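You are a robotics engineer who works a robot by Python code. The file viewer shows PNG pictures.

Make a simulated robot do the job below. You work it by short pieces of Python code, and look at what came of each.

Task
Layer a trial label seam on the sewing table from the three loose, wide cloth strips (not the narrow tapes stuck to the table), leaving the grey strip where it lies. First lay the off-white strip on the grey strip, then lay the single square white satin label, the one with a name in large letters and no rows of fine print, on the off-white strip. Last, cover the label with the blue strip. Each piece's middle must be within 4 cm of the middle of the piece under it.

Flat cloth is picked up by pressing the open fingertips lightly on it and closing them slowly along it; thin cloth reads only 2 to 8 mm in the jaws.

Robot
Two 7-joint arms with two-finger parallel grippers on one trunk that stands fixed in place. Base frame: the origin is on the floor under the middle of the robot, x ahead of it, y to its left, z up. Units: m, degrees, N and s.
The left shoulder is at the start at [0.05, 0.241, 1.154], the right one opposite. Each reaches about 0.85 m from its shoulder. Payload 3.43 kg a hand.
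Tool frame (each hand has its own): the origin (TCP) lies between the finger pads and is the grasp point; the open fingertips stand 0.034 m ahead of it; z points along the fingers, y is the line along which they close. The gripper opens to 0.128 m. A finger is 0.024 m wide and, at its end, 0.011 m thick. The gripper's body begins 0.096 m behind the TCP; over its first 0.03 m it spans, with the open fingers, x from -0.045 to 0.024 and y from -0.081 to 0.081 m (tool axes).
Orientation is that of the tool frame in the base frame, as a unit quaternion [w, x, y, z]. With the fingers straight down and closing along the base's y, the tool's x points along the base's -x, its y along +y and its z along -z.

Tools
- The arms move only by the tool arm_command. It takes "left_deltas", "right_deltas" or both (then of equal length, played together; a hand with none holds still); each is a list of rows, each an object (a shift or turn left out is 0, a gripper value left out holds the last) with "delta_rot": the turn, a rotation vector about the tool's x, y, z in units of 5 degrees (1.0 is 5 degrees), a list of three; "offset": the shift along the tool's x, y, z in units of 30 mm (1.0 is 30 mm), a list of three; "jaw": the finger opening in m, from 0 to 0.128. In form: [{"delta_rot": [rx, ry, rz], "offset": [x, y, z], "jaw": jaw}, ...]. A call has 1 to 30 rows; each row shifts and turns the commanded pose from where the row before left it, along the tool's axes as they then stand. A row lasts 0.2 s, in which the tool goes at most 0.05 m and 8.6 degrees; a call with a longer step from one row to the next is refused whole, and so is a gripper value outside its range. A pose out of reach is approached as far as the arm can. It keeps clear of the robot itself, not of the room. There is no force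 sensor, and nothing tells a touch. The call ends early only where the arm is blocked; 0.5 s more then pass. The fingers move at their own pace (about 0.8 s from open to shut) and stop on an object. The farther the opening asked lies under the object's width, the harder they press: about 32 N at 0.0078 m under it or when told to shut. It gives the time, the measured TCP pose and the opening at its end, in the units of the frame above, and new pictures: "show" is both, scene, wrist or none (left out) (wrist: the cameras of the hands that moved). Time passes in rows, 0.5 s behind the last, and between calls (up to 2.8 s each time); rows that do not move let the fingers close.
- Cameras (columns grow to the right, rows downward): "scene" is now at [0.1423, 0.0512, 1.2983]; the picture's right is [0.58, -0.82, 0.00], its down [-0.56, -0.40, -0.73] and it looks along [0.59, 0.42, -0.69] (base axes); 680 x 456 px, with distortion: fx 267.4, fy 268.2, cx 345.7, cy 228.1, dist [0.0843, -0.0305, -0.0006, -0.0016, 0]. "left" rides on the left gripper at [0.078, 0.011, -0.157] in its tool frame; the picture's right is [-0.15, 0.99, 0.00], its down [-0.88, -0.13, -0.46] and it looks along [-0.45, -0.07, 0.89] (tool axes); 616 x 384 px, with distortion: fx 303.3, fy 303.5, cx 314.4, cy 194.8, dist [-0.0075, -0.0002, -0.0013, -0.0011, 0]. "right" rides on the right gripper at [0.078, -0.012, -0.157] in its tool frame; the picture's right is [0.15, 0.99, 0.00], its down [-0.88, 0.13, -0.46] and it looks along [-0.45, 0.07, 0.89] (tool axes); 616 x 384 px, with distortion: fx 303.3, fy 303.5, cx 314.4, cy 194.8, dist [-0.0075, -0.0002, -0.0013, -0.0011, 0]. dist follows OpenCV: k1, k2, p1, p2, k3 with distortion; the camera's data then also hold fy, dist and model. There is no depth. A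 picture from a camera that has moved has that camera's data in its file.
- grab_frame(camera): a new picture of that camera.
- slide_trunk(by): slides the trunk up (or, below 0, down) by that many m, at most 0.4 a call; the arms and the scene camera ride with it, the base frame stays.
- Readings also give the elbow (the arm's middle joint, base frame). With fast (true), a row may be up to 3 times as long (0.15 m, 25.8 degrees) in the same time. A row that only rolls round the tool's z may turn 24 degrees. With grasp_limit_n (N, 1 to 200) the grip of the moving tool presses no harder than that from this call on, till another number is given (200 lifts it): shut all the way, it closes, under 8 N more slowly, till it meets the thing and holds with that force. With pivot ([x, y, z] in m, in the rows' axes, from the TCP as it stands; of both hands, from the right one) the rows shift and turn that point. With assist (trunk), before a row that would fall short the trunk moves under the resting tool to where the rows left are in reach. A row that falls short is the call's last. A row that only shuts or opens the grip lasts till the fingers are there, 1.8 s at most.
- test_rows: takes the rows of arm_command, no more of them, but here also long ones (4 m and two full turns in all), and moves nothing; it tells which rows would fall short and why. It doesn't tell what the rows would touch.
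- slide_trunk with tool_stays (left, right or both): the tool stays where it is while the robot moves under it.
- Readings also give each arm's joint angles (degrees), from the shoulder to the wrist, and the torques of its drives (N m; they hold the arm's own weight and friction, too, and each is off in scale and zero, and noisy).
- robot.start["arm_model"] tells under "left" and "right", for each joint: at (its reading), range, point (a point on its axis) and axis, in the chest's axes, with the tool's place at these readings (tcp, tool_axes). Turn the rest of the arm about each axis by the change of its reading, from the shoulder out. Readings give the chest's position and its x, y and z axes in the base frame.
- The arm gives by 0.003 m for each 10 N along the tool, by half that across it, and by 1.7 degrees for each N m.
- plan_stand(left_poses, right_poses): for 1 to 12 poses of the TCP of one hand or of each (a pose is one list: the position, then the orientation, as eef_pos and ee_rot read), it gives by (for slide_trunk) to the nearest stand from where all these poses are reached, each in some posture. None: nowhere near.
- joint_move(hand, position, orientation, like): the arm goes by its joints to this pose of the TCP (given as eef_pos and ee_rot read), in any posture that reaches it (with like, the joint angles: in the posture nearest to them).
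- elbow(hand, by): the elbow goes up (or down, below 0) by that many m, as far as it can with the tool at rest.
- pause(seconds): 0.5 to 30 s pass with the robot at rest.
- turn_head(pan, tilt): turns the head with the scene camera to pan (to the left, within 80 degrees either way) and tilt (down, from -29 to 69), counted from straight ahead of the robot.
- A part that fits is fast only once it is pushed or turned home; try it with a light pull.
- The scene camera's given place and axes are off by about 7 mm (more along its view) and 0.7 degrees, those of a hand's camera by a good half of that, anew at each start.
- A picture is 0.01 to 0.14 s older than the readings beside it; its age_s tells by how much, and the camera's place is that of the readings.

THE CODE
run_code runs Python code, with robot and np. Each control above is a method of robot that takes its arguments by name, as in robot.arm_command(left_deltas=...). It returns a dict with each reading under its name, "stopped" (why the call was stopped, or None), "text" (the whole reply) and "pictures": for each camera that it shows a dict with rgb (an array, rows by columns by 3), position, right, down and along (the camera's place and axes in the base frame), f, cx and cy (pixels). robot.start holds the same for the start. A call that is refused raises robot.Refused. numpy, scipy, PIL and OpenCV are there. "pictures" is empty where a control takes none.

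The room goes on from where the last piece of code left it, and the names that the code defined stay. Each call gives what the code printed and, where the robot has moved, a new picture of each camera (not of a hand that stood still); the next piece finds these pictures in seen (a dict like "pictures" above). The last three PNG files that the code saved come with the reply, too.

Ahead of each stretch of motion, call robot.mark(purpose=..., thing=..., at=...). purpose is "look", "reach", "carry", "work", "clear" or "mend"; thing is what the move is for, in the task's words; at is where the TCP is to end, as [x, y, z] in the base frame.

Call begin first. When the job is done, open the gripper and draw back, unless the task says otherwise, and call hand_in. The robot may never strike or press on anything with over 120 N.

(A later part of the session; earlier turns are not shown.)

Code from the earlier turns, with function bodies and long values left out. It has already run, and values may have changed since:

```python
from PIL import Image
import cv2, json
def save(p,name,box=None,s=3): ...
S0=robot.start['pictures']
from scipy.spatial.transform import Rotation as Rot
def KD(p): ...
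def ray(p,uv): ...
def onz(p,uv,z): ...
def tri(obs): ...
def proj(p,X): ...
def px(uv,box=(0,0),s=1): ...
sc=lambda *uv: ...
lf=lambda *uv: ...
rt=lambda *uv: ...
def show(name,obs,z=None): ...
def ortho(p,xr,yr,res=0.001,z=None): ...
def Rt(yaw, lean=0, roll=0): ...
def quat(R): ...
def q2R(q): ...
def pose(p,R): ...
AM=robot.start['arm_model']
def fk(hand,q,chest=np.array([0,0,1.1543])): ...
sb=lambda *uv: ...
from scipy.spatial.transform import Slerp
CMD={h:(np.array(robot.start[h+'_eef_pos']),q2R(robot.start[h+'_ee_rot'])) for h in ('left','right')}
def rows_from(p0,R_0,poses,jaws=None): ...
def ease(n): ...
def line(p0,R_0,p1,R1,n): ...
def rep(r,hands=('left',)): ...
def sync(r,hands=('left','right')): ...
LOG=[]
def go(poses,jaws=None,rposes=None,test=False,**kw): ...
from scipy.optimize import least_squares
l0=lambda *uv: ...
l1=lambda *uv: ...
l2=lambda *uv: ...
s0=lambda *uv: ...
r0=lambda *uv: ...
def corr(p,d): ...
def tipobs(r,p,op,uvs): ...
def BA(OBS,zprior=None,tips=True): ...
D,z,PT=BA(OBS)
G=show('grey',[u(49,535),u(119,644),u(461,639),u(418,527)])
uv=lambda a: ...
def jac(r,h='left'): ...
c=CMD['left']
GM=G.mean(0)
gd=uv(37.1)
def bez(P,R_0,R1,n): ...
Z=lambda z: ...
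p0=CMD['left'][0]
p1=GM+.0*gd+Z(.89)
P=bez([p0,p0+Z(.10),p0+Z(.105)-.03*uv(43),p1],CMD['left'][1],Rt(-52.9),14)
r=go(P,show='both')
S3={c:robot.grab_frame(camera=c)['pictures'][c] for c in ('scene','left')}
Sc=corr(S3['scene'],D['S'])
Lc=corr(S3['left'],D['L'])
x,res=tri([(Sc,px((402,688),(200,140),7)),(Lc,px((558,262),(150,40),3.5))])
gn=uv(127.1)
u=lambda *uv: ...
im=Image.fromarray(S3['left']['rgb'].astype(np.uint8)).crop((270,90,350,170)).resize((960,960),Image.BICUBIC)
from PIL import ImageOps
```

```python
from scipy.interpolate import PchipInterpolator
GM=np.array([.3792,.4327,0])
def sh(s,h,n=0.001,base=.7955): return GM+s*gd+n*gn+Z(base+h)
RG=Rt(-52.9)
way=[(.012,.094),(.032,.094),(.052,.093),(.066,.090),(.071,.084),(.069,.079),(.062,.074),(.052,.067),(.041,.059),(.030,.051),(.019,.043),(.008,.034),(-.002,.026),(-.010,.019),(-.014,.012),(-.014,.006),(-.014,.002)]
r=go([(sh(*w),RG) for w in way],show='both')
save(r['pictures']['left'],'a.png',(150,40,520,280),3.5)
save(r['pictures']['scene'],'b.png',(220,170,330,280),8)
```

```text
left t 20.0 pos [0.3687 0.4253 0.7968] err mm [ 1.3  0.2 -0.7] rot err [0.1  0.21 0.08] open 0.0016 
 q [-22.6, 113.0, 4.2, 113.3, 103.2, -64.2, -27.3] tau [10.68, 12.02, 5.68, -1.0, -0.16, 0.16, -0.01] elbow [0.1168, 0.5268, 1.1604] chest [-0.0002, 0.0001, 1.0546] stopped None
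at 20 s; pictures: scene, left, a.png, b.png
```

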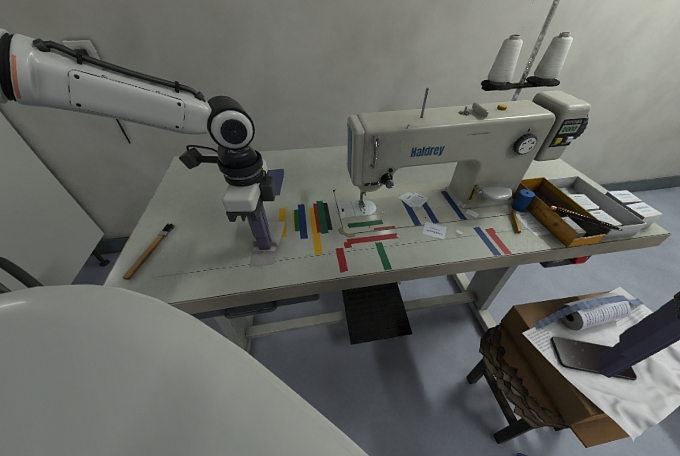

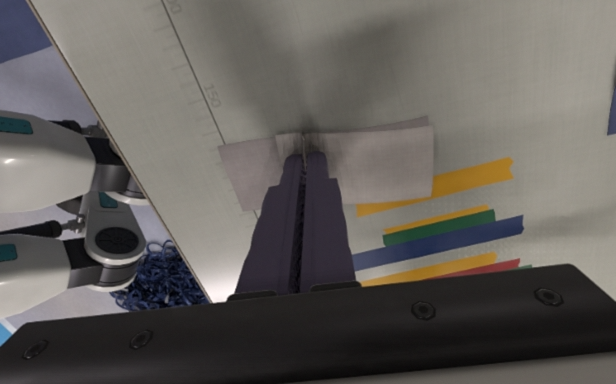

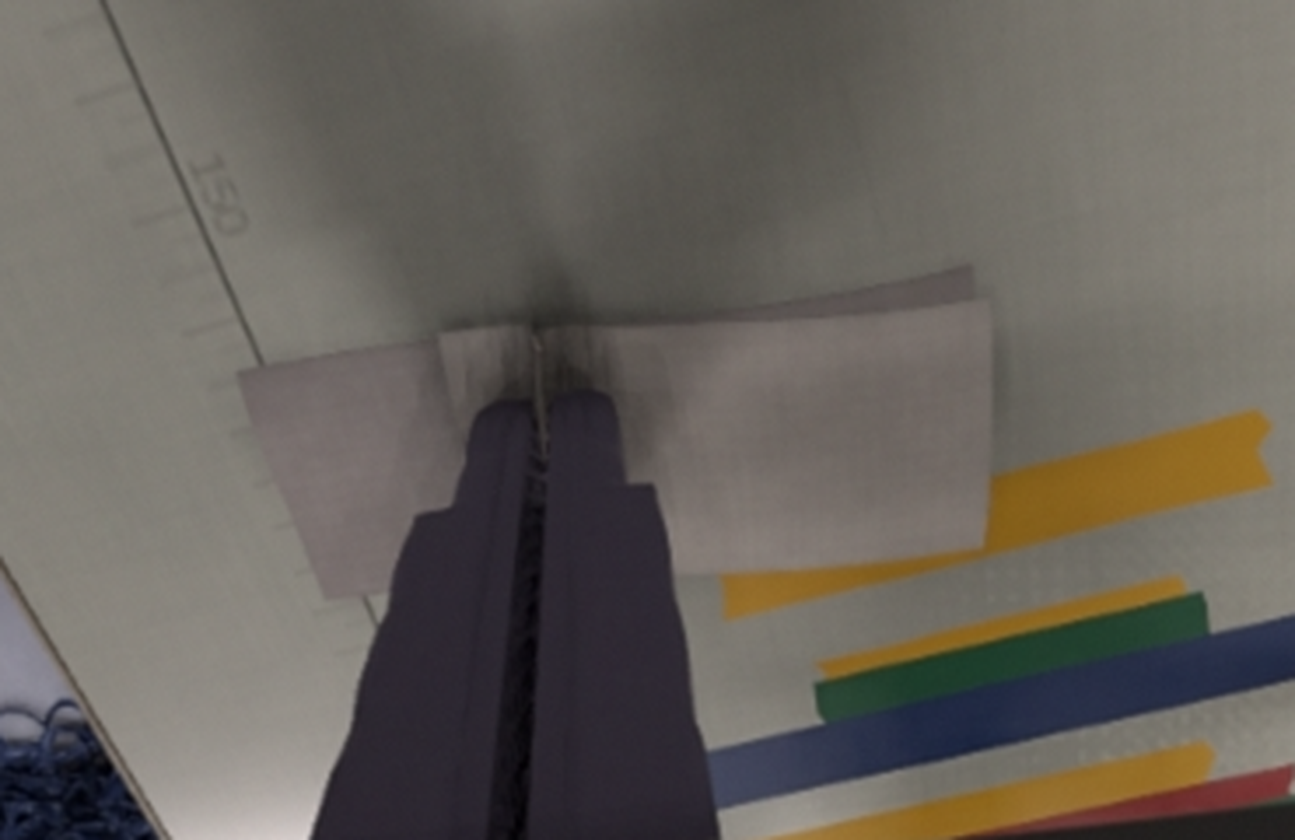

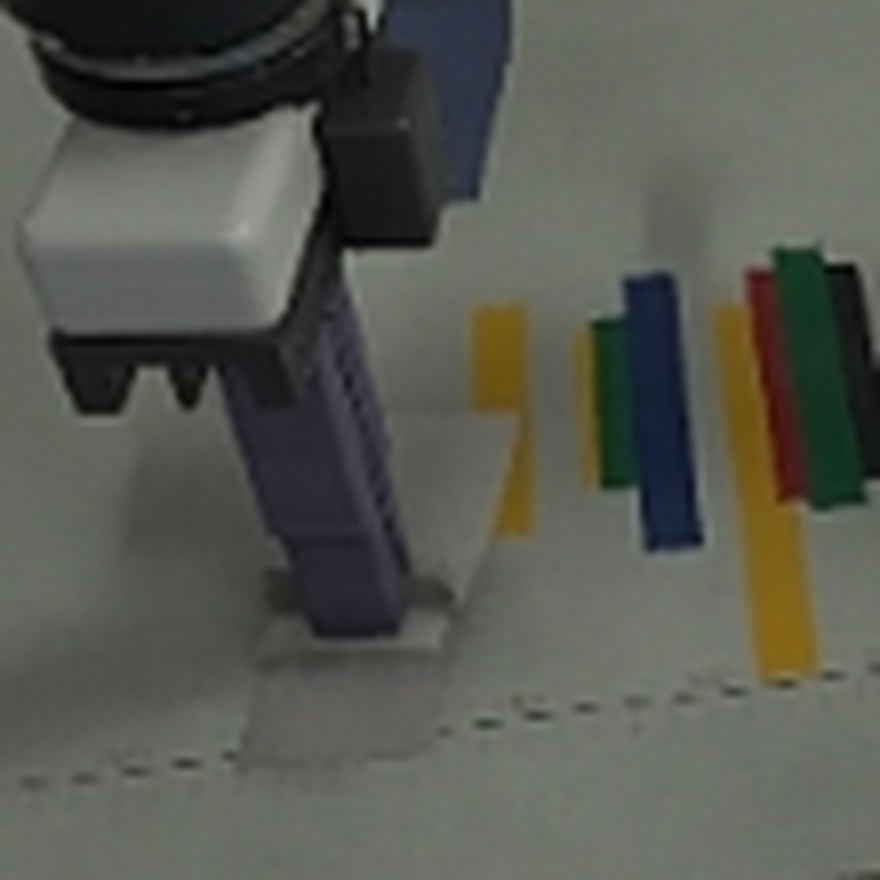

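```python
robot.mark(purpose='work',thing='off-white strip (smooth out the fold)',at=[float(v) for v in sh(-.031,-.0003)])
jw=[None,.006,.011,.016,.021,.026,.031,.036,.036]
ss=[0,0,-.0022,-.0047,-.0072,-.0097,-.0122,-.0147,-.0172]
r=go([(sh(-.014+s,-.0003),RG) for s in ss],jw,show='both')
save(r['pictures']['left'],'a.png',(150,40,520,280),3.5)
save(r['pictures']['scene'],'b.png',(220,170,330,280),8)
```

```text
left t 22.5 pos [0.3531 0.4146 0.7955] err mm [-0.6 -0.1  0.3] rot err [-0.1   0.05  0.08] open 0.0358 
 q [-18.3, 111.9, 0.7, 117.6, 101.0, -64.3, -24.2] tau [9.58, 11.57, 5.57, -0.93, 0.03, -0.01, 0.05] elbow [0.1073, 0.529, 1.161] chest [-0.0003, 0.0001, 1.0546] stopped None
at 23 s; pictures: scene, left, a.png, b.png
```

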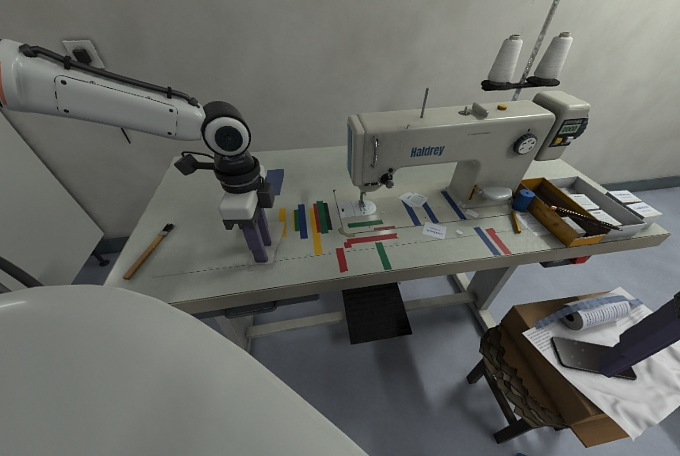

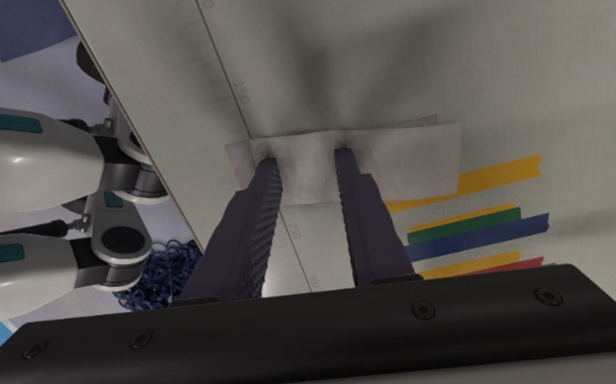

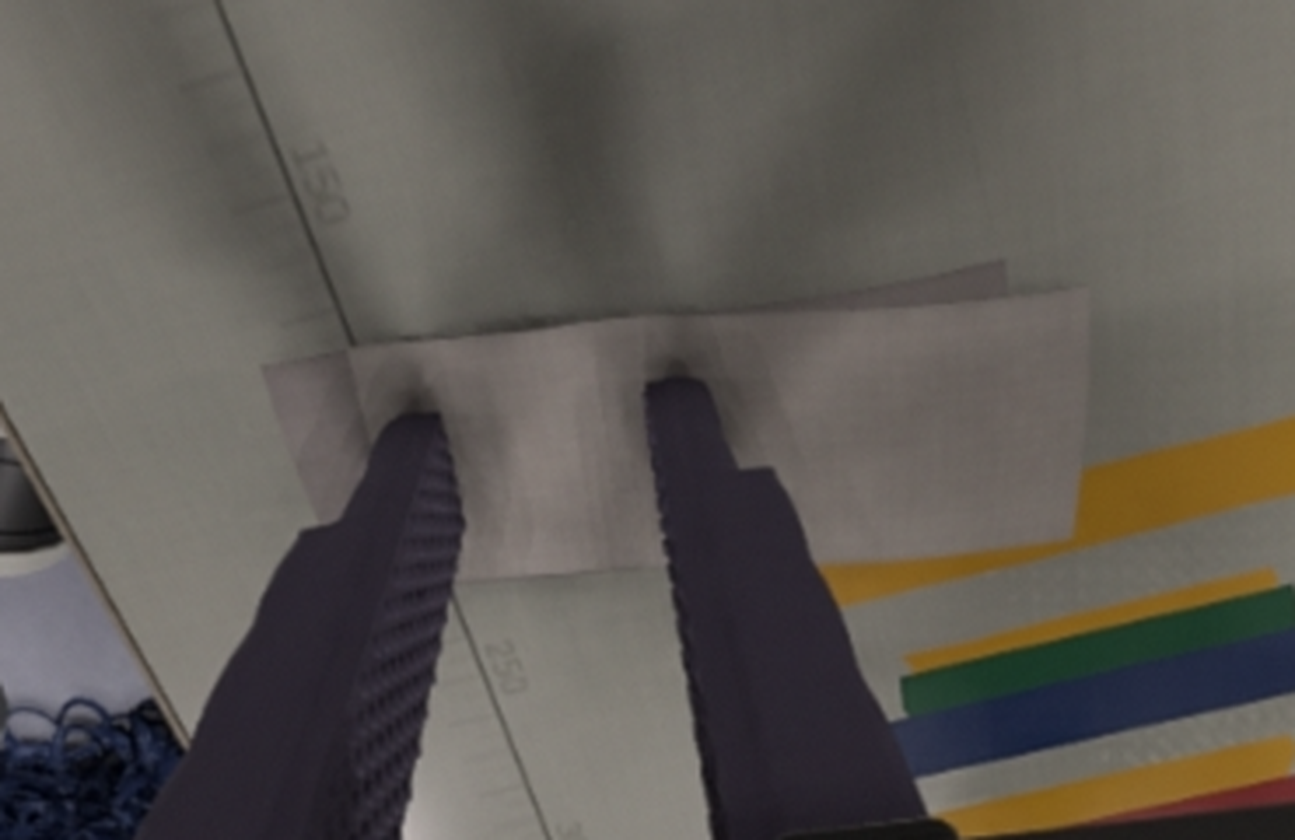

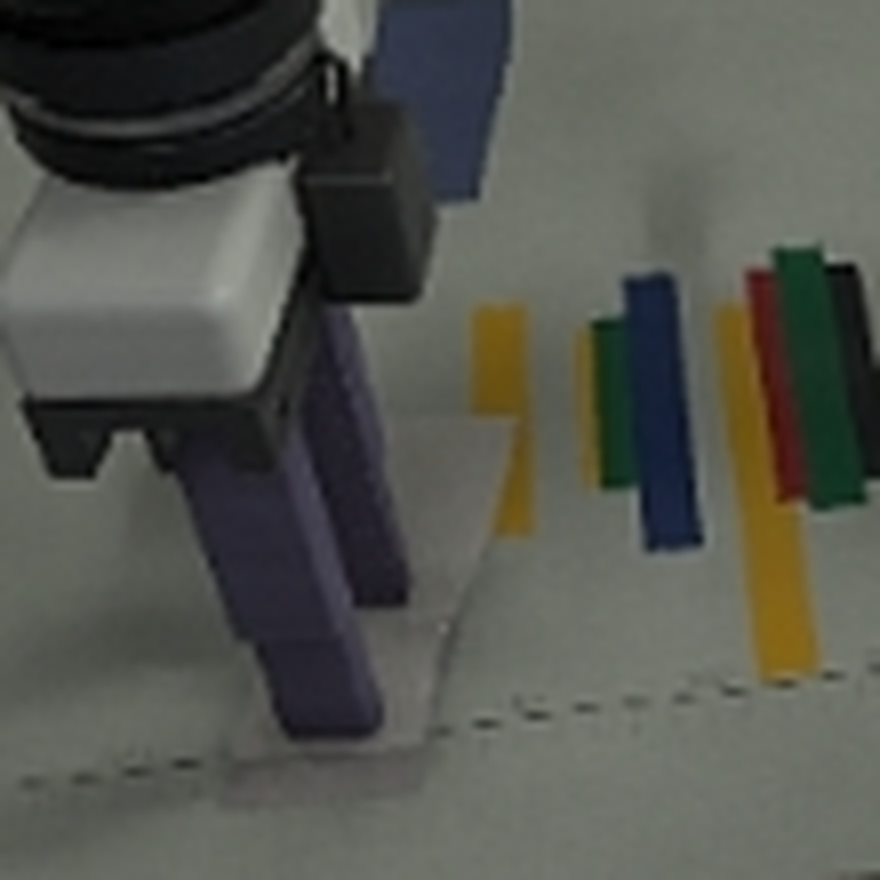

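```python
S4={c:robot.grab_frame(camera=c)['pictures'][c] for c in ('scene','left')}
Sc=corr(S4['scene'],D['S']);Lc=corr(S4['left'],D['L'])
u=lambda *uv:(Lc,px(uv,(150,40),3.5))
sn=lambda X:np.round([(X-GM)@gd,(X-GM)@gn],4)
for n,q_ in dict(gNL=(262,367),gFL=(1005,259),wNL=(347,348),wFL=(1088,288),wFR=(1074,539)).items(): print(n,sn(onz(*u(*q_),.761)))
print([sn(g) for g in G])
save(S4['scene'],'a.png',(320,80,480,280),6)
save(S4['scene'],'b.png',(410,212,460,250),20)
save(S0['scene'],'c.png',(320,120,480,320),6)
```

```text
gNL [-0.0803  0.0255]
gFL [0.0503 0.0258]
wNL [-0.0644  0.0267]
wFL [0.0647 0.0188]
wFR [ 0.0655 -0.0303]
[array([-0.0688,  0.0238]), array([-0.0644, -0.0246]), array([ 0.0675, -0.0245]), array([0.0631, 0.0245])]
at 23 s; pictures: a.png, b.png, c.png
```

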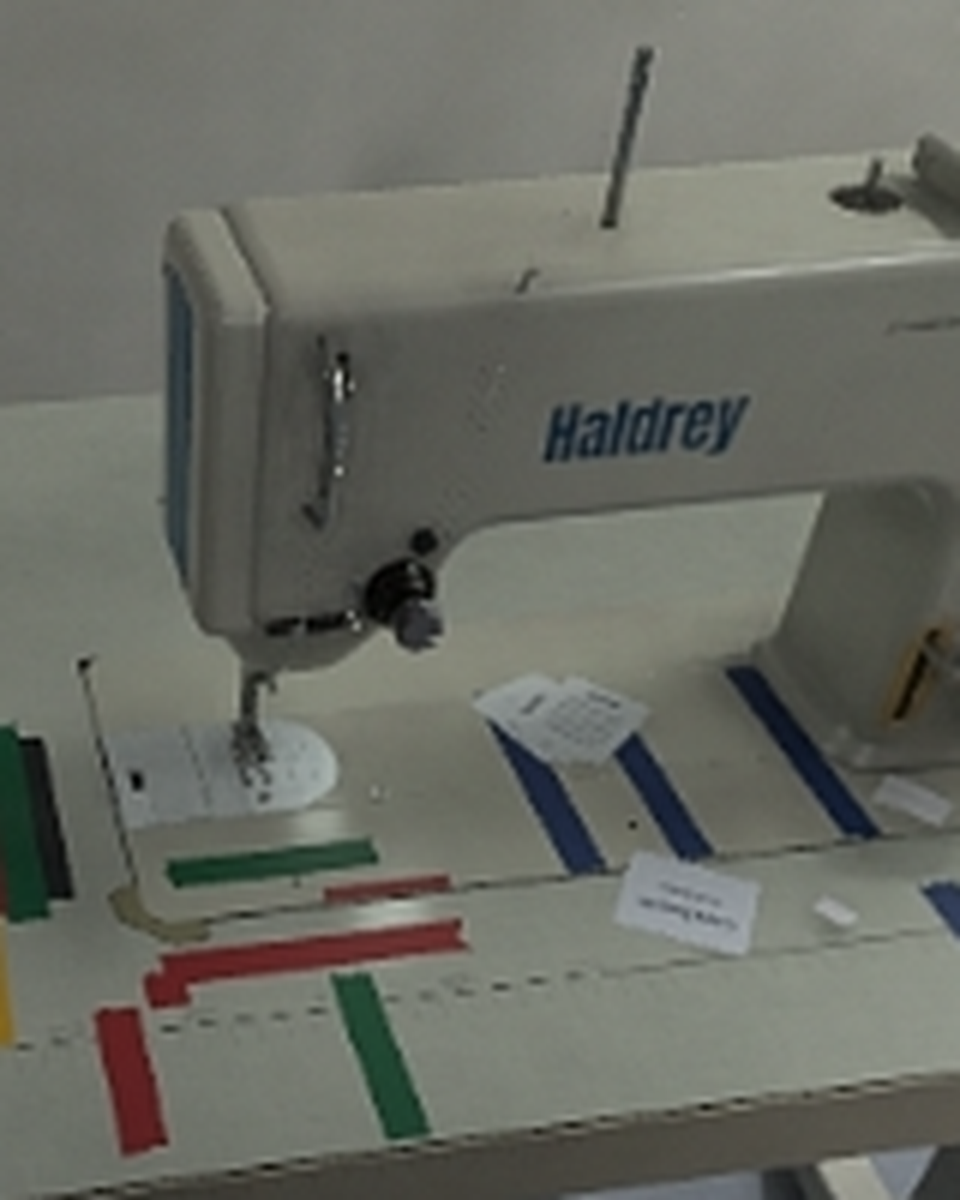

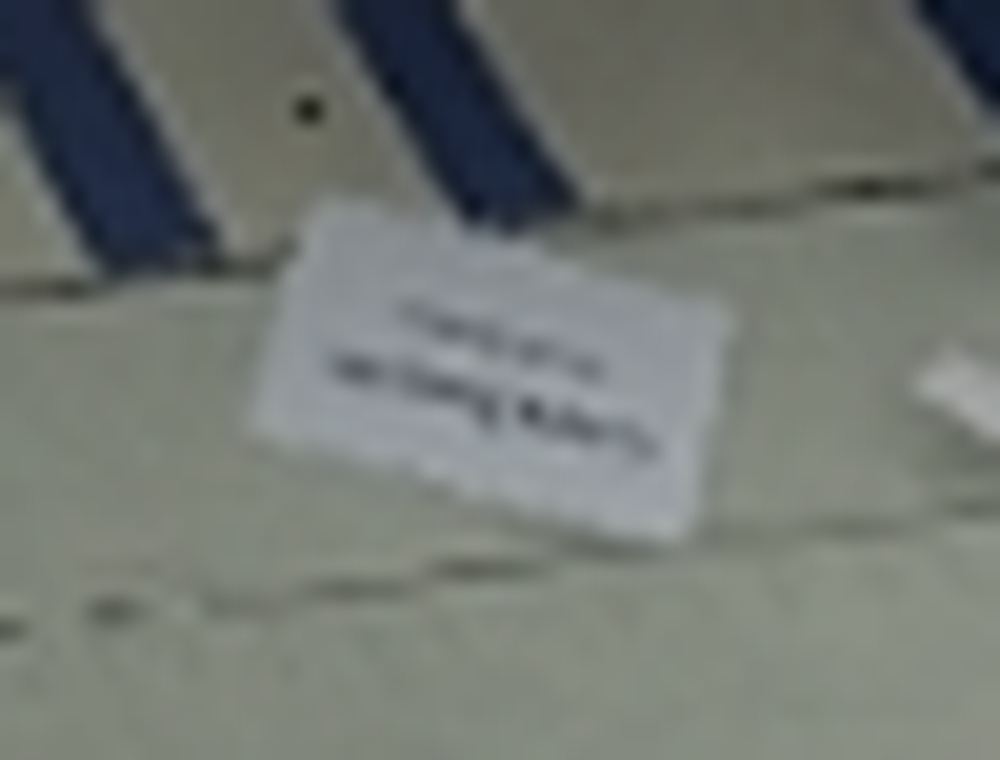

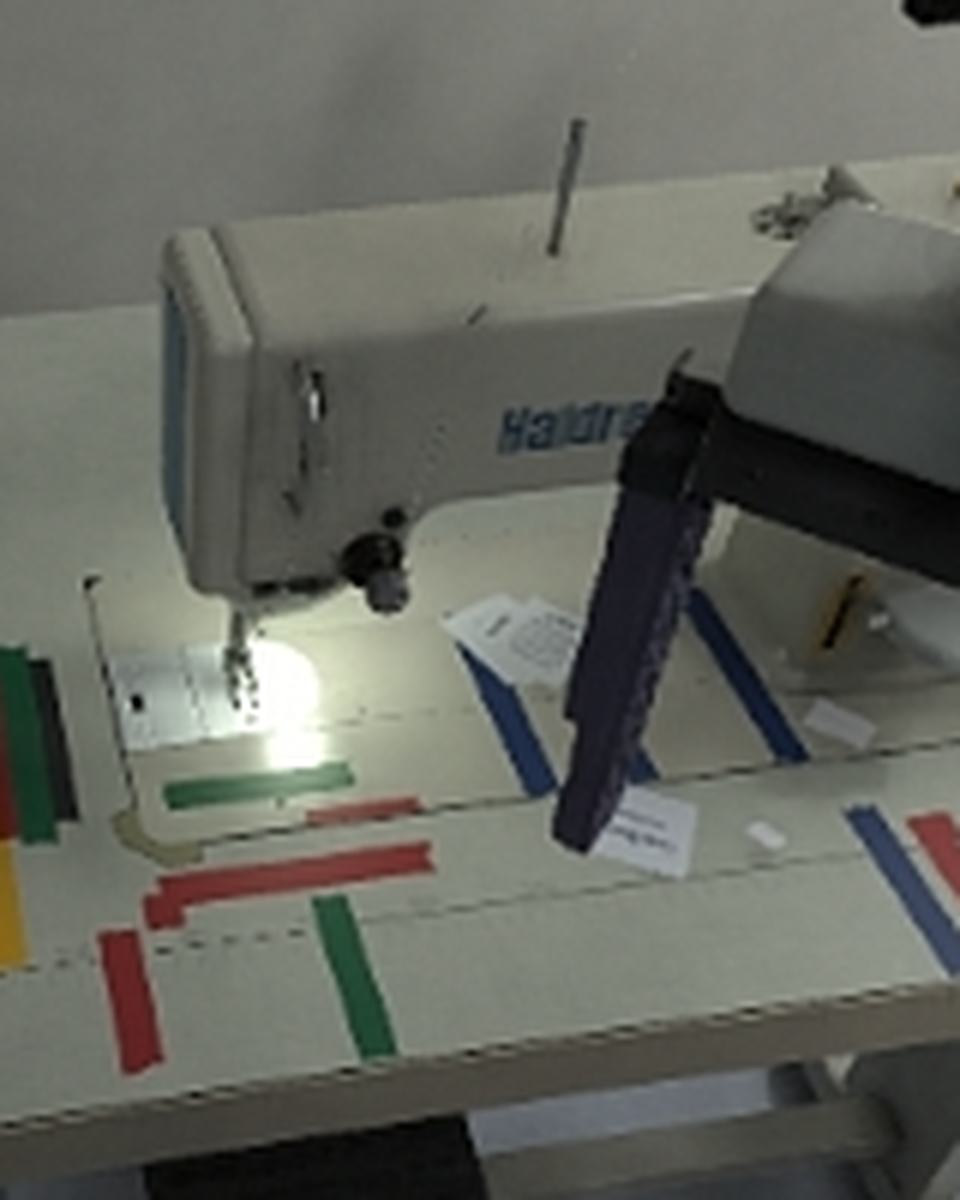

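```python
Sa=corr(S4['scene'],D['S']);Sb=corr(S0['scene'],D['S'])
A=lambda *uv:(Sa,px(uv,(320,80),6));C=lambda *uv:(Sb,px(uv,(320,120),6))
tl=onz(*A(660,1120),.76);tr_=onz(*A(900,1085),.76)
e1=onz(*A(210,922),.76);e2=onz(*A(900,832),.76);ta=np.degrees(np.arctan2(*(e1-e2)[[1,0]]));print('table left dir',ta)
TL=uv(ta);TD=uv(ta-90)
LB=show('label',[(Sa,px(q_,(410,212),20)) for q_ in [(245,432),(685,548),(738,305),(320,195)]],.761)
show('label R',[(corr(S0['right'],D['R']),rt(*q_)[1]) for q_ in [(473,628),(584,619),(585,701),(477,706)]],.761)
LM=LB.mean(0)
for n,a,c in [('H bl',(545,463),(501,452)),('H tl',(549,409),(502,410)),('pin base',(608,226),(553,254)),('pin top',(646,48),(578,120)),('guide',(520,290),(470,323)),('screw',(424,541),(394,517)),('knob',(420,630),(388,596)),('lever',(341,380),(316,400)),('head corner',(268,315),(250,347)),('back corner',(226,207),(215,227)),('hole',(136,780),(138,703)),('winder',(866,197),(783,217))]:
    x,res=tri([A(*a),C(*c)]);print(n,x.round(3),res,'depth from label',((x-LM)@TD).round(3),'left',((x-LM)@TL).round(3))
for n,a in [('needle',(250,765)),('pillar foot',(850,768)),('edge',(400,1135))]:
    x=onz(*A(*a),.76);print(n,x.round(3),((x-LM)@TD).round(3),((x-LM)@TL).round(3))
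```

```text
table left dir 135.81188694252967
label [[0.6066, 0.1549], [0.6179, 0.1066], [0.6607, 0.116], [0.6505, 0.1642]] mid [0.6339 0.1354 0.761 ] sides [0.0449, 0.0496, 0.0439, 0.0493] ang [-167.9, -76.9, 12.4, 101.9]
label R [[0.6205, 0.106], [0.6086, 0.154], [0.6528, 0.1647], [0.6629, 0.1157]] mid [0.6362 0.1351 0.761 ] sides [0.0435, 0.0494, 0.0455, 0.0501] ang [-167.2, 103.9, 13.7, -78.4]
H bl [0.64  0.23  0.919] [0.0001, 0.0001] depth from label 0.072 left 0.061
H tl [0.638 0.231 0.94 ] [0.0001, 0.0001] depth from label 0.071 left 0.064
pin base [0.675 0.237 0.987] [0.0, 0.0] depth from label 0.101 left 0.041
pin top [0.67  0.235 1.042] [0.0006, 0.0006] depth from label 0.097 left 0.044
guide [0.616 0.241 0.986] [0.0006, 0.0006] depth from label 0.063 left 0.086
screw [0.609 0.257 0.894] [0.0001, 0.0001] depth from label 0.07 left 0.103
knob [0.589 0.245 0.871] [0.0005, 0.0005] depth from label 0.047 left 0.109
lever [0.57  0.276 0.965] [0.0002, 0.0002] depth from label 0.056 left 0.144
head corner [0.561 0.3   0.983] [0.0005, 0.0005] depth from label 0.068 left 0.167
back corner [0.624 0.357 0.983] [0.0004, 0.0004] depth from label 0.152 left 0.162
hole [0.566 0.355 0.764] [0.0003, 0.0003] depth from label 0.11 left 0.202
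winder [0.762 0.178 0.981] [0.0002, 0.0002] depth from label 0.12 left -0.063
needle [0.607 0.323 0.76 ] 0.116 0.151
pillar foot [0.754 0.111 0.76 ] 0.066 -0.103
edge [0.467 0.172 0.76 ] -0.09 0.145
at 23 s; pictures: none, as the robot has not moved
```

```python
def overlay(r,p,name,box,s):
    P=np.array(r['left_eef_pos']);R=q2R(r['left_ee_rot']);pc=corr(p,D['S'])
    im=np.array(Image.fromarray(p['rgb'].astype(np.uint8)).crop(box).resize(((box[2]-box[0])*s,(box[3]-box[1])*s),Image.LANCZOS))
    im=np.clip(im.astype(float)**.8*3.6,0,255).astype(np.uint8)
    f=lambda X:tuple(((proj(pc,P+R@np.array(X))[0]-box[:2]+.5)*s).astype(int).tolist())
    for x in np.arange(-.08,.081,.02): cv2.line(im,f([x,0,-.28]),f([x,0,.034]),(255,0,0) if abs(x)<1e-6 else (255,255,0),1)
    for z in np.arange(-.28,.03,.04): cv2.line(im,f([-.08,0,z]),f([.08,0,z]),(0,255,255),1);cv2.putText(im,'%.2f'%z,f([-.08,0,z]),0,.5,(255,0,0),1)
    Image.fromarray(im).save(name)
overlay(LOG[-1],S4['scene'],'a.png',(160,80,310,280),6)
overlay(robot.start,S0['scene'],'b.png',(150,30,320,240),5)
```

```text
at 23 s; pictures: a.png, b.png
```

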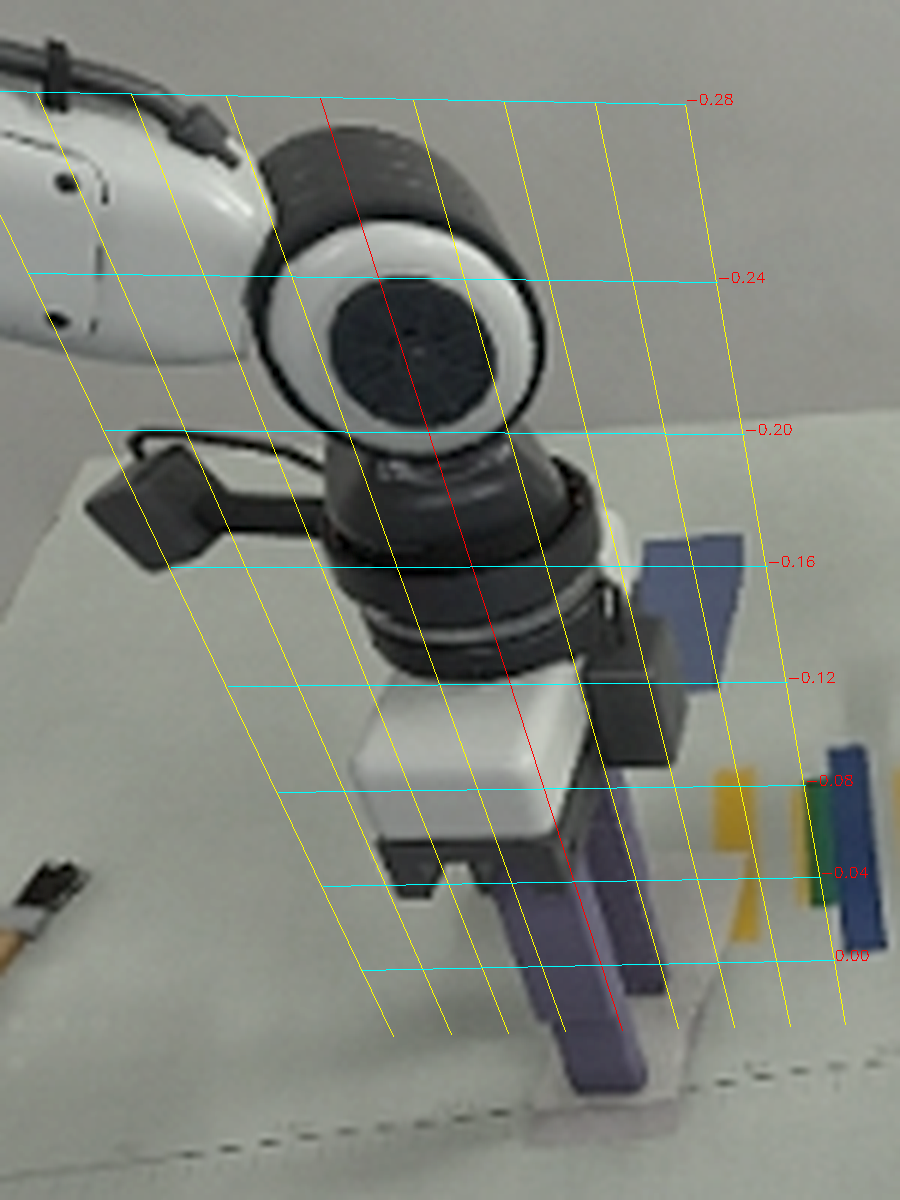

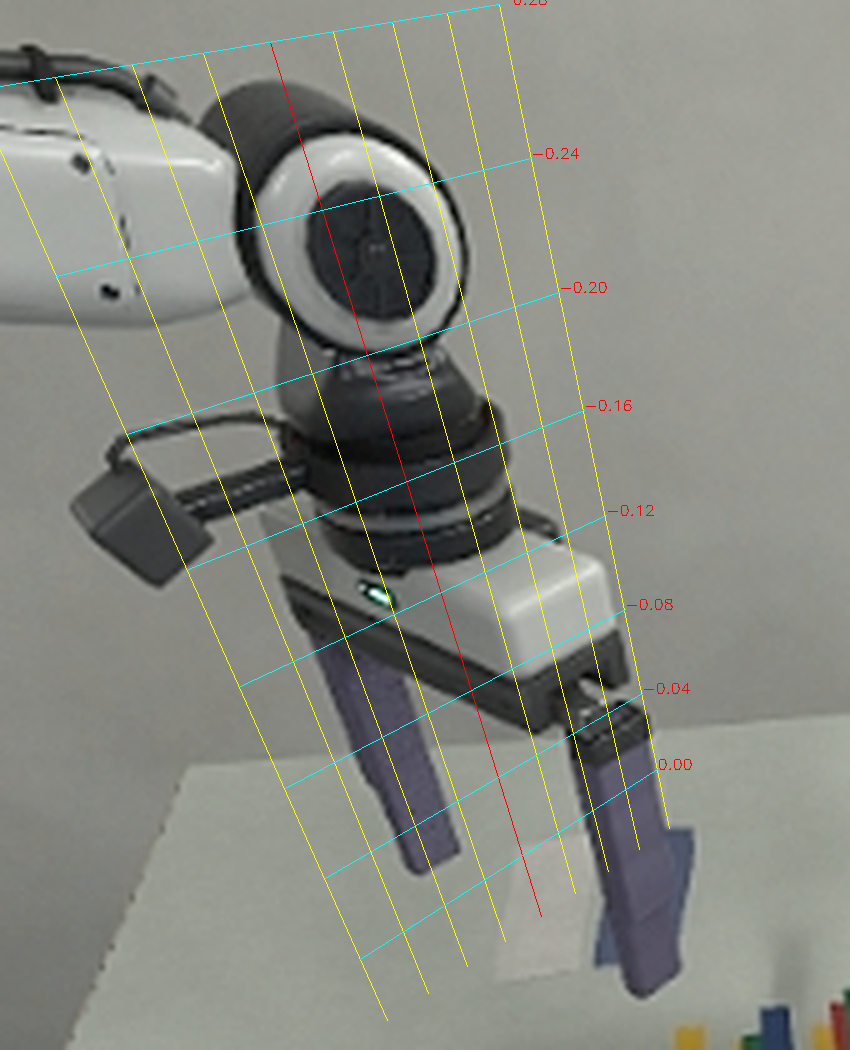

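```python
LM=np.array([.635,.1353,0])
HP=np.array([[x,y,z] for x in(-.025,.025) for y in(-.085,0,.085) for z in(-.096,-.135)]+[[-.046,y,z] for y in(-.025,.025) for z in(-.096,-.14)]+[[.04*np.cos(a),.04*np.sin(a),z] for a in np.arange(0,6.28,.5) for z in(-.17,-.21)]+[[x,y,.034] for x in(-.012,.012) for y in(-.03,.03)]+[[.1,.03,-.17],[.1,-.01,-.17]])
BOX=[((.066,.16),(-.35,.19),(.76,.99)),((.04,.07),(.09,.16),(.85,.99)),((.01,.07),(-.25,-.11),(.76,.86))]
def clear(P):
    out=[]
    for p,R in P:
        X=p+HP@R.T;Q=np.stack([(X-LM)@TD,(X-LM)@TL,X[:,2]],1)
        out.append(min(np.linalg.norm(np.maximum(0,np.maximum(np.array(b)[:,0]-Q,Q-np.array(b)[:,1])),axis=1).min() for b in BOX))
    return np.round(out,3)
RL=Rt(18,7)
def labpose(c,R,zc):   # TCP for the tip's lower edge at height zc, 6 mm to the near side of c
    e=R@np.array([.011,0,.034]);xh=R[:,0]*[1,1,0];xh/=np.linalg.norm(xh)
    return np.array([c[0],c[1],zc])+.006*xh-e
pl=labpose(LM,RL,.761);print(pl,clear([(pl,RL)]))
p0=CMD['left'][0];ph=pl+Z(.03)-.008*TD
P=[(p0+Z(.005),RG),(p0+Z(.016),RG)]+bez([p0+Z(.016),p0+Z(.09)-.02*TD,p0+Z(.07)-.14*TD-.15*TL,ph+Z(.03)-.1*TD+.03*TL,ph],RG,RL,16)
print(clear(P));JW=[None]*4+[.028]*14
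go(P,JW,test=True)
```

```text
[0.63573655 0.13553932 0.79608713] [0.014]
[0.163 0.163 0.162 0.156 0.142 0.125 0.109 0.094 0.082 0.076 0.063 0.055
 0.054 0.049 0.04  0.027 0.019 0.019]
left hand would fall short: row 13, 14, 15, 16, 17, 18 (row 13: joint 1, 2 at its end (1 is at the shoulder); short by 0.029 m and 5.0 degrees; another posture of the arm reaches the last pose; with assist the robot looks for a place from which the rows are in reach)
at 23 s; pictures: scene
```

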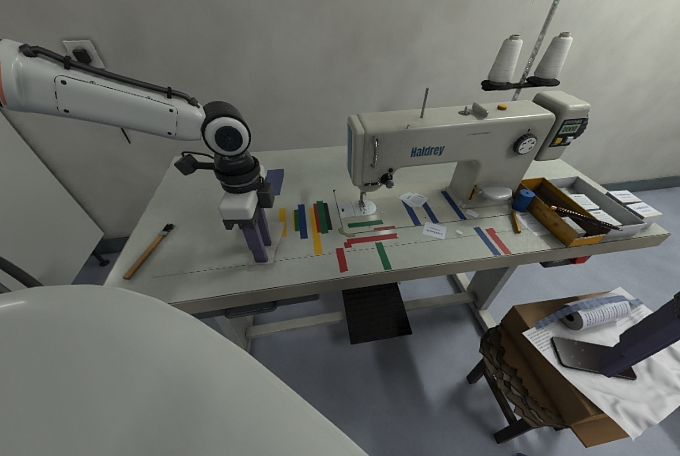

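```python
CH=np.array([0,0,1.0545]);RNG=np.array(AM['left']['range'])
def ik(p,R,like,w=1e-5):
    like=np.array(like,float)
    def res(q):
        a,b,_=fk('left',q,CH);return np.r_[a-p,.3*Rot.from_matrix(R.T@b).as_rotvec(),w*(q-like)]
    s=least_squares(res,np.clip(like,RNG[:,0]+3,RNG[:,1]-3),bounds=(RNG[:,0]+2,RNG[:,1]-2));return s.x,np.linalg.norm(s.fun[:6])
qn=np.array(LOG[-1]['left_joint angles'])
print(fk('left',qn,CH)[0])
for lk in ([60,30,-60,60,100,-70,30],[90,20,-90,60,100,-80,30],[105,10,-100,50,100,-80,30],[30,30,-30,60,100,-70,30]):
    q,e=ik(pl,RL,lk);print('grasp',q.round(0),round(e,5),fk('left',q,CH)[2][3].round(3))
def simj(q0,q1,n=12):
    for t in np.linspace(0,1,n+1):
        p,R,pts=fk('left',q0+(q1-q0)*t,CH);tip=p+.034*R[:,2]
        print('%.2f'%t,p.round(3),'depth %.3f left %.3f'%((p-LM)@TD,(p-LM)@TL),'tilt %.0f'%np.degrees(np.arccos(-R[2,2])),'tipz %.3f'%tip[2],'elbow',pts[3].round(2),'clr',clear([(p,R)]))
ps=p0+Z(.09)-.03*TD
qs,e=ik(ps,RG,qn);print('start',qs.round(0),e)
pg=LM-.10*TD+.02*TL+Z(.89)
for lk in ([90,20,-90,60,100,-80,30],[60,30,-60,60,100,-70,30]):
    qg,e=ik(pg,RL,lk);print('goal',qg.round(0),e);simj(qs,qg)
```

```text
[0.35374071 0.41514738 0.79586229]
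grasp [ 83.  12. -80.  50.  74. -88.  54.] 0.0 [0.355 0.289 1.022]
grasp [ 91.  13. -98.  50.  90. -81.  55.] 0.0 [0.357 0.289 1.057]
grasp [  94.   12. -107.   50.   98.  -77.   55.] 0.0 [0.357 0.286 1.073]
grasp [ 76.  10. -62.  50.  57. -95.  51.] 0.0 [0.352 0.277 0.989]
start [  0. 116.  -2. 123. 112. -75. -24.] 1.251071689820213e-06
goal [102.  17. -95.  75.  94. -90.  76.] 1.9566714980204423e-06
code20:15: RuntimeWarning: invalid value encountered in arccos
  print('%.2f'%t,p.round(3),'depth %.3f left %.3f'%((p-LM)@TD,(p-LM)@TL),'tilt %.0f'%np.degrees(np.arccos(-R[2,2])),'tipz %.3f'%tip[2],'elbow',pts[3].round(2),'clr',clear([(p,R)]))
0.00 [0.333 0.393 0.885] depth -0.026 left 0.396 tilt nan tipz 0.851 elbow [0.07 0.52 1.19] clr [0.169]
0.08 [0.344 0.404 0.874] depth -0.010 left 0.396 tilt 7 tipz 0.841 elbow [0.06 0.54 1.15] clr [0.178]
0.17 [0.359 0.403 0.858] depth -0.000 left 0.385 tilt 14 tipz 0.825 elbow [0.05 0.55 1.1 ] clr [0.178]
0.25 [0.377 0.39  0.84 ] depth 0.003 left 0.363 tilt 20 tipz 0.808 elbow [0.07 0.55 1.06] clr [0.158]
0.33 [0.399 0.364 0.824] depth -0.000 left 0.329 tilt 25 tipz 0.793 elbow [0.09 0.55 1.02] clr [0.128]
0.42 [0.423 0.329 0.812] depth -0.009 left 0.287 tilt 29 tipz 0.782 elbow [0.13 0.54 1.  ] clr [0.091]
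0.50 [0.446 0.286 0.807] depth -0.023 left 0.240 tilt 30 tipz 0.777 elbow [0.17 0.52 0.98] clr [0.054]
0.58 [0.468 0.24  0.808] depth -0.041 left 0.193 tilt 30 tipz 0.778 elbow [0.21 0.5  0.97] clr [0.03]
0.67 [0.487 0.195 0.814] depth -0.060 left 0.148 tilt 28 tipz 0.784 elbow [0.25 0.47 0.98] clr [0.014]
0.75 [0.503 0.154 0.825] depth -0.079 left 0.108 tilt 23 tipz 0.794 elbow [0.29 0.43 1.  ] clr [0.02]
0.83 [0.518 0.12  0.841] depth -0.092 left 0.074 tilt 16 tipz 0.808 elbow [0.32 0.39 1.03] clr [0.034]
0.92 [0.533 0.095 0.862] depth -0.100 left 0.045 tilt 7 tipz 0.828 elbow [0.34 0.35 1.07] clr [0.062]
1.00 [0.551 0.078 0.89 ] depth -0.100 left 0.020 tilt 7 tipz 0.856 elbow [0.35 0.31 1.11] clr [0.089]
goal [  89.   16.  -76.   75.   79. -102.   75.] 1.9127514096353814e-06
0.00 [0.333 0.393 0.885] depth -0.026 left 0.396 tilt nan tipz 0.851 elbow [0.07 0.52 1.19] clr [0.169]
0.08 [0.346 0.408 0.876] depth -0.006 left 0.398 tilt 6 tipz 0.842 elbow [0.06 0.54 1.15] clr [0.177]
0.17 [0.36  0.413 0.861] depth 0.008 left 0.391 tilt 11 tipz 0.828 elbow [0.06 0.55 1.1 ] clr [0.179]
0.25 [0.378 0.407 0.844] depth 0.015 left 0.373 tilt 15 tipz 0.811 elbow [0.07 0.55 1.06] clr [0.161]
0.33 [0.399 0.389 0.826] depth 0.017 left 0.346 tilt 19 tipz 0.794 elbow [0.09 0.55 1.02] clr [0.136]
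0.42 [0.423 0.36  0.812] depth 0.013 left 0.309 tilt 22 tipz 0.780 elbow [0.12 0.54 0.99] clr [0.102]
0.50 [0.448 0.323 0.803] depth 0.004 left 0.265 tilt 24 tipz 0.772 elbow [0.16 0.52 0.97] clr [0.061]
0.58 [0.472 0.281 0.802] depth -0.010 left 0.218 tilt 24 tipz 0.771 elbow [0.2  0.5  0.96] clr [0.027]
0.67 [0.494 0.236 0.808] depth -0.027 left 0.171 tilt 22 tipz 0.776 elbow [0.24 0.47 0.96] clr [0.006]
0.75 [0.512 0.191 0.82 ] depth -0.046 left 0.127 tilt 19 tipz 0.787 elbow [0.28 0.43 0.97] clr [0.]
0.83 [0.528 0.148 0.838] depth -0.065 left 0.086 tilt 13 tipz 0.804 elbow [0.31 0.39 0.99] clr [0.015]
0.92 [0.54  0.11  0.861] depth -0.084 left 0.050 tilt 6 tipz 0.827 elbow [0.34 0.35 1.02] clr [0.051]
1.00 [0.551 0.078 0.89 ] depth -0.100 left 0.020 tilt 7 tipz 0.856 elbow [0.35 0.31 1.06] clr [0.089]
at 23 s; pictures: none, as the robot has not moved
```

```python
import warnings;warnings.filterwarnings('ignore')
def ev(q0,q1,n=16):
    o=[]
    for t in np.linspace(0,1,n+1):
        p,R,pts=fk('left',q0+(q1-q0)*t,CH);o.append([p[2],np.degrees(np.arccos(np.clip(-R[2,2],-1,1))),clear([(p,R)])[0],pts[3][2]])
    o=np.array(o);return 'zmin %.3f tilt %.0f clr %.3f elbz %.2f'%(o[:,0].min(),o[:,1].max(),o[:,2].min(),o[:,3].min())
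ps=p0+Z(.09)-.05*TD-.02*TL
qs,e=ik(ps,Rt(-45),qn);print('start',ps,qs.round(0),e)
for dep,le,z,yaw in [(-.13,.28,.89,-20),(-.15,.2,.9,-10),(-.17,.14,.9,0),(-.16,.06,.9,10)]:
    for lk in ([30,50,-20,110,80,-90,30],[60,40,-50,100,80,-90,30],[90,30,-80,90,90,-90,30]):
        pg=LM+dep*TD+le*TL+Z(z);qg,e=ik(pg,Rt(yaw,3),lk);print(pg.round(3),qg.round(0),round(e,4),ev(qs,qg))
```

```text
start [0.33320246 0.36488441 0.8852    ] [ -5. 119.   5. 125. 113. -73. -11.] 7.2813375553674e-07
[0.344 0.237 0.89 ] [  68.   57.  -49.  131.   93. -113.   50.] 0.0 zmin 0.860 tilt 11 clr 0.153 elbz 0.99
[0.344 0.237 0.89 ] [  68.   57.  -49.  131.   93. -113.   50.] 0.0 zmin 0.860 tilt 11 clr 0.153 elbz 0.99
[0.344 0.237 0.89 ] [ 93.  63. -78. 131.  99. -99.  48.] 0.0 zmin 0.862 tilt 15 clr 0.153 elbz 1.03
[0.387 0.167 0.9  ] [  78.   41.  -59.  119.   90. -113.   65.] 0.0 zmin 0.849 tilt 17 clr 0.120 elbz 0.98
[0.387 0.167 0.9  ] [  78.   41.  -59.  119.   90. -113.   65.] 0.0 zmin 0.849 tilt 17 clr 0.120 elbz 0.98
[0.387 0.167 0.9  ] [ 95.  46. -80. 119.  97. -99.  65.] 0.0 zmin 0.855 tilt 21 clr 0.122 elbz 1.01
[0.416 0.111 0.9  ] [  80.   29.  -63.  109.   86. -113.   77.] 0.0 zmin 0.837 tilt 21 clr 0.093 elbz 0.96
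[0.416 0.111 0.9  ] [  80.   29.  -63.  109.   86. -113.   77.] 0.0 zmin 0.837 tilt 21 clr 0.093 elbz 0.96
[0.416 0.111 0.9  ] [ 96.  33. -82. 109.  96. -99.  77.] 0.0 zmin 0.846 tilt 26 clr 0.095 elbz 0.99
[0.48  0.062 0.9  ] [  81.   16.  -64.   89.   77. -113.   78.] 0.0 zmin 0.818 tilt 23 clr 0.038 elbz 0.94
[0.48  0.062 0.9  ] [  81.   16.  -64.   89.   77. -113.   78.] 0.0 zmin 0.818 tilt 23 clr 0.038 elbz 0.94
[0.48  0.062 0.9  ] [ 96.  20. -83.  89.  92. -99.  79.] 0.0 zmin 0.830 tilt 29 clr 0.045 elbz 0.97
at 23 s; pictures: none, as the robot has not moved
```

```python
pg=np.array([.40,.19,.89]);Rg=Rt(-8,3)
qg,e=ik(pg,Rg,[95,46,-80,119,97,-99,65]);print(qg.round(0),e,ev(qs,qg))
robot.mark(purpose='clear',thing='off-white strip',at=[float(v) for v in ps])
P=[(p0+Z(.005),RG)]+bez([p0+Z(.005),p0+Z(.06),ps],RG,Rt(-45),5)
r=go(P,[None]*3+[.028]*3,show='both')
S5=r['pictures'];save(S5['left'],'a.png',(150,20,520,260),3.5)
robot.mark(purpose='reach',thing='square white satin label',at=[float(v) for v in pl])
r=robot.joint_move(hand='left',position=[float(v) for v in pg],orientation=[float(v) for v in quat(Rg)],like=[float(v) for v in qg])
CMD['left']=(pg,Rg);rep(r);print(r['text'][-300:])
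P=bez([pg,pg+np.array([.1,-.07,0]),ph+Z(.03)-.06*TD-.01*TL,ph],Rg,RL,11);print(clear(P))
go(P,test=True)
```

```text
[ 94.  49. -81. 118.  95. -98.  61.] 1.629137707968087e-07 zmin 0.850 tilt 20 clr 0.113 elbz 1.01
left t 24.2 pos [0.3345 0.3635 0.8858] err mm [ 1.3 -1.4  0.6] rot err [-0.11  0.04 -0.08] open 0.0275 
 q [-6.0, 119.7, 5.3, 125.1, 113.9, -72.3, -10.6] tau [9.34, 10.22, 4.6, -2.23, 0.08, -0.12, -0.05] elbow [0.0871, 0.5108, 1.2074] chest [0.0013, -0.0004, 1.0539] stopped None
left t 28.0 pos [0.3983 0.1894 0.891 ] err mm [-1.7 -0.6  1. ] rot err [0.04 0.24 0.03] open 0.0275 
 q [91.2, 48.6, -77.3, 117.8, 94.6, -100.3, 61.5] tau [15.46, 0.51, 6.41, -0.35, -0.05, 0.18, -0.04] elbow [0.271, 0.4603, 1.0637] chest [0.0001, -0.0006, 1.0542] stopped None
116.0]
right_joint torques: [12.13, -2.03, 5.72, -2.44, 0.02, -0.18, 0.08]
right_elbow: [0.2581, -0.457, 1.1354]
trunk travel left (down, up): [-0.225, 0.176]
chest position: [0.0001, -0.0006, 1.0542]
chest axes: [[1.0, 0.0, 0.0001], [0.0, 1.0, 0.0], [-0.0001, 0.0, 1.0]]
head pan, tilt: [35.3, 43.3]
[0.105 0.092 0.08  0.072 0.067 0.06  0.052 0.04  0.031 0.024 0.019]
every row is in reach
at 28 s; pictures: scene, left, a.png
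```

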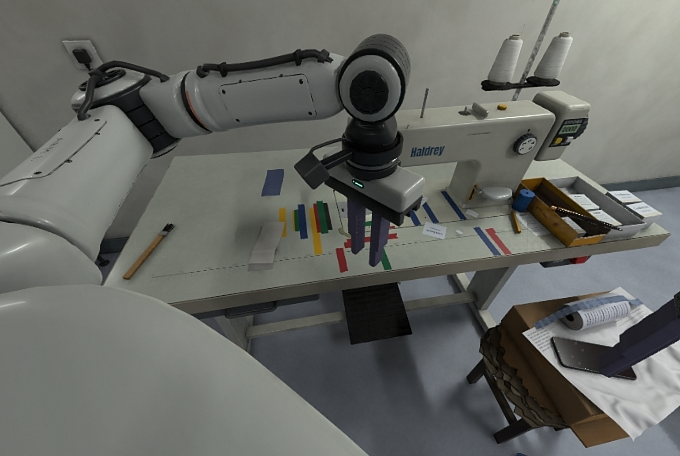

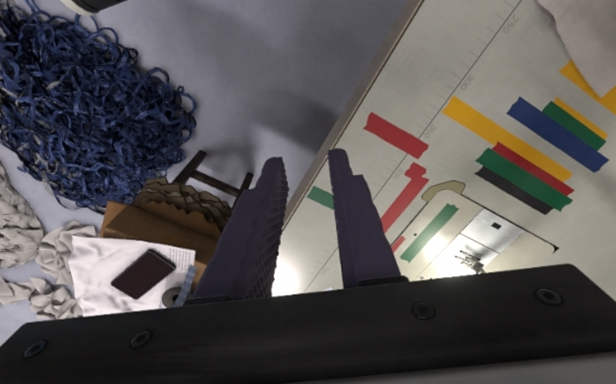

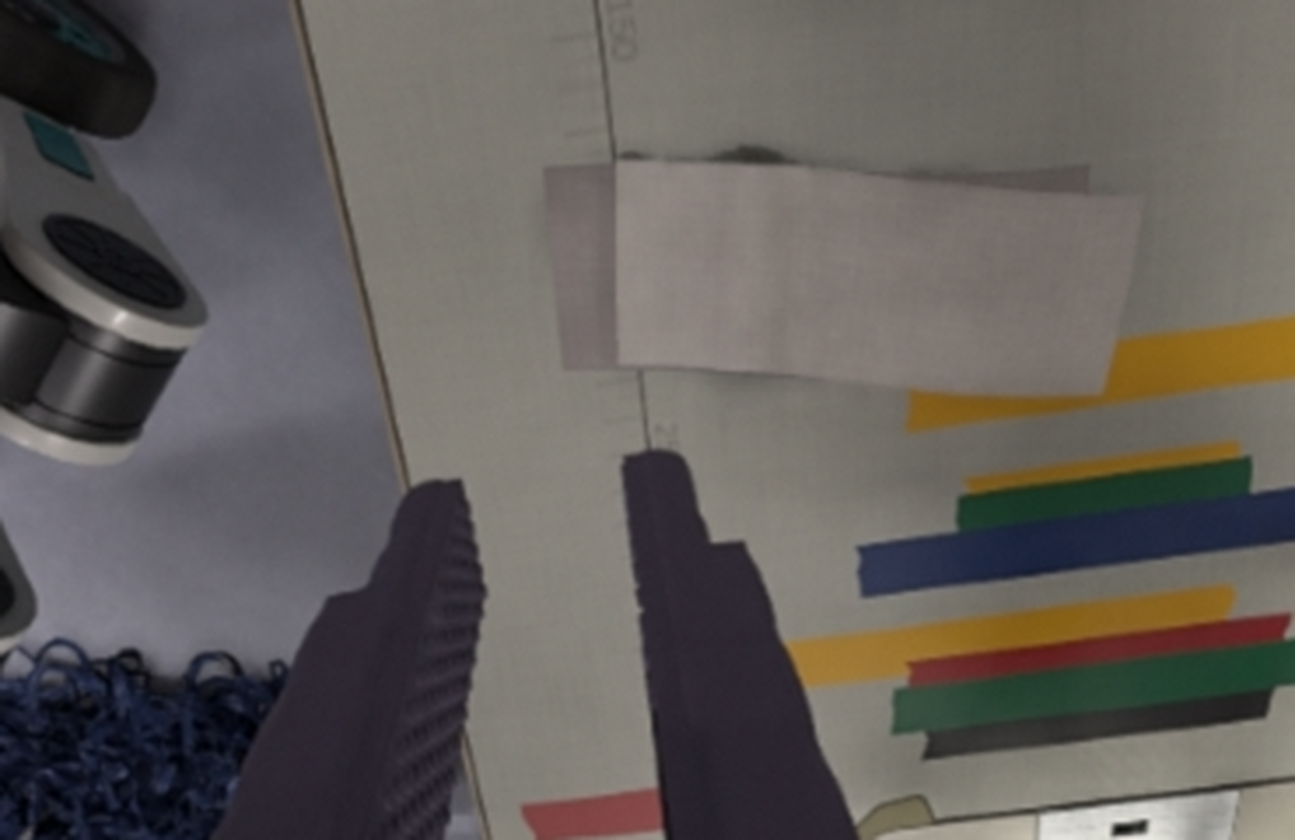

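```python
r=go(P,show='both')
S6={c:robot.grab_frame(camera=c)['pictures'][c] for c in ('scene','left')}
save(S6['left'],'a.png',(200,60,440,240),5)
save(S6['scene'],'b.png',(330,60,520,260),5)
```

```text
left t 30.7 pos [0.6284 0.1275 0.8257] err mm [-1.8 -2.3 -0.4] rot err [-0.1   0.25 -0.09] open 0.0275 
 q [87.7, 13.0, -84.1, 52.1, 79.2, -89.2, 56.9] tau [24.4, -0.51, 5.52, 0.0, -0.06, 0.0, 0.05] elbow [0.3561, 0.2928, 1.0483] chest [0.0001, -0.001, 1.0576] stopped None
at 31 s; pictures: scene, left, a.png, b.png
```

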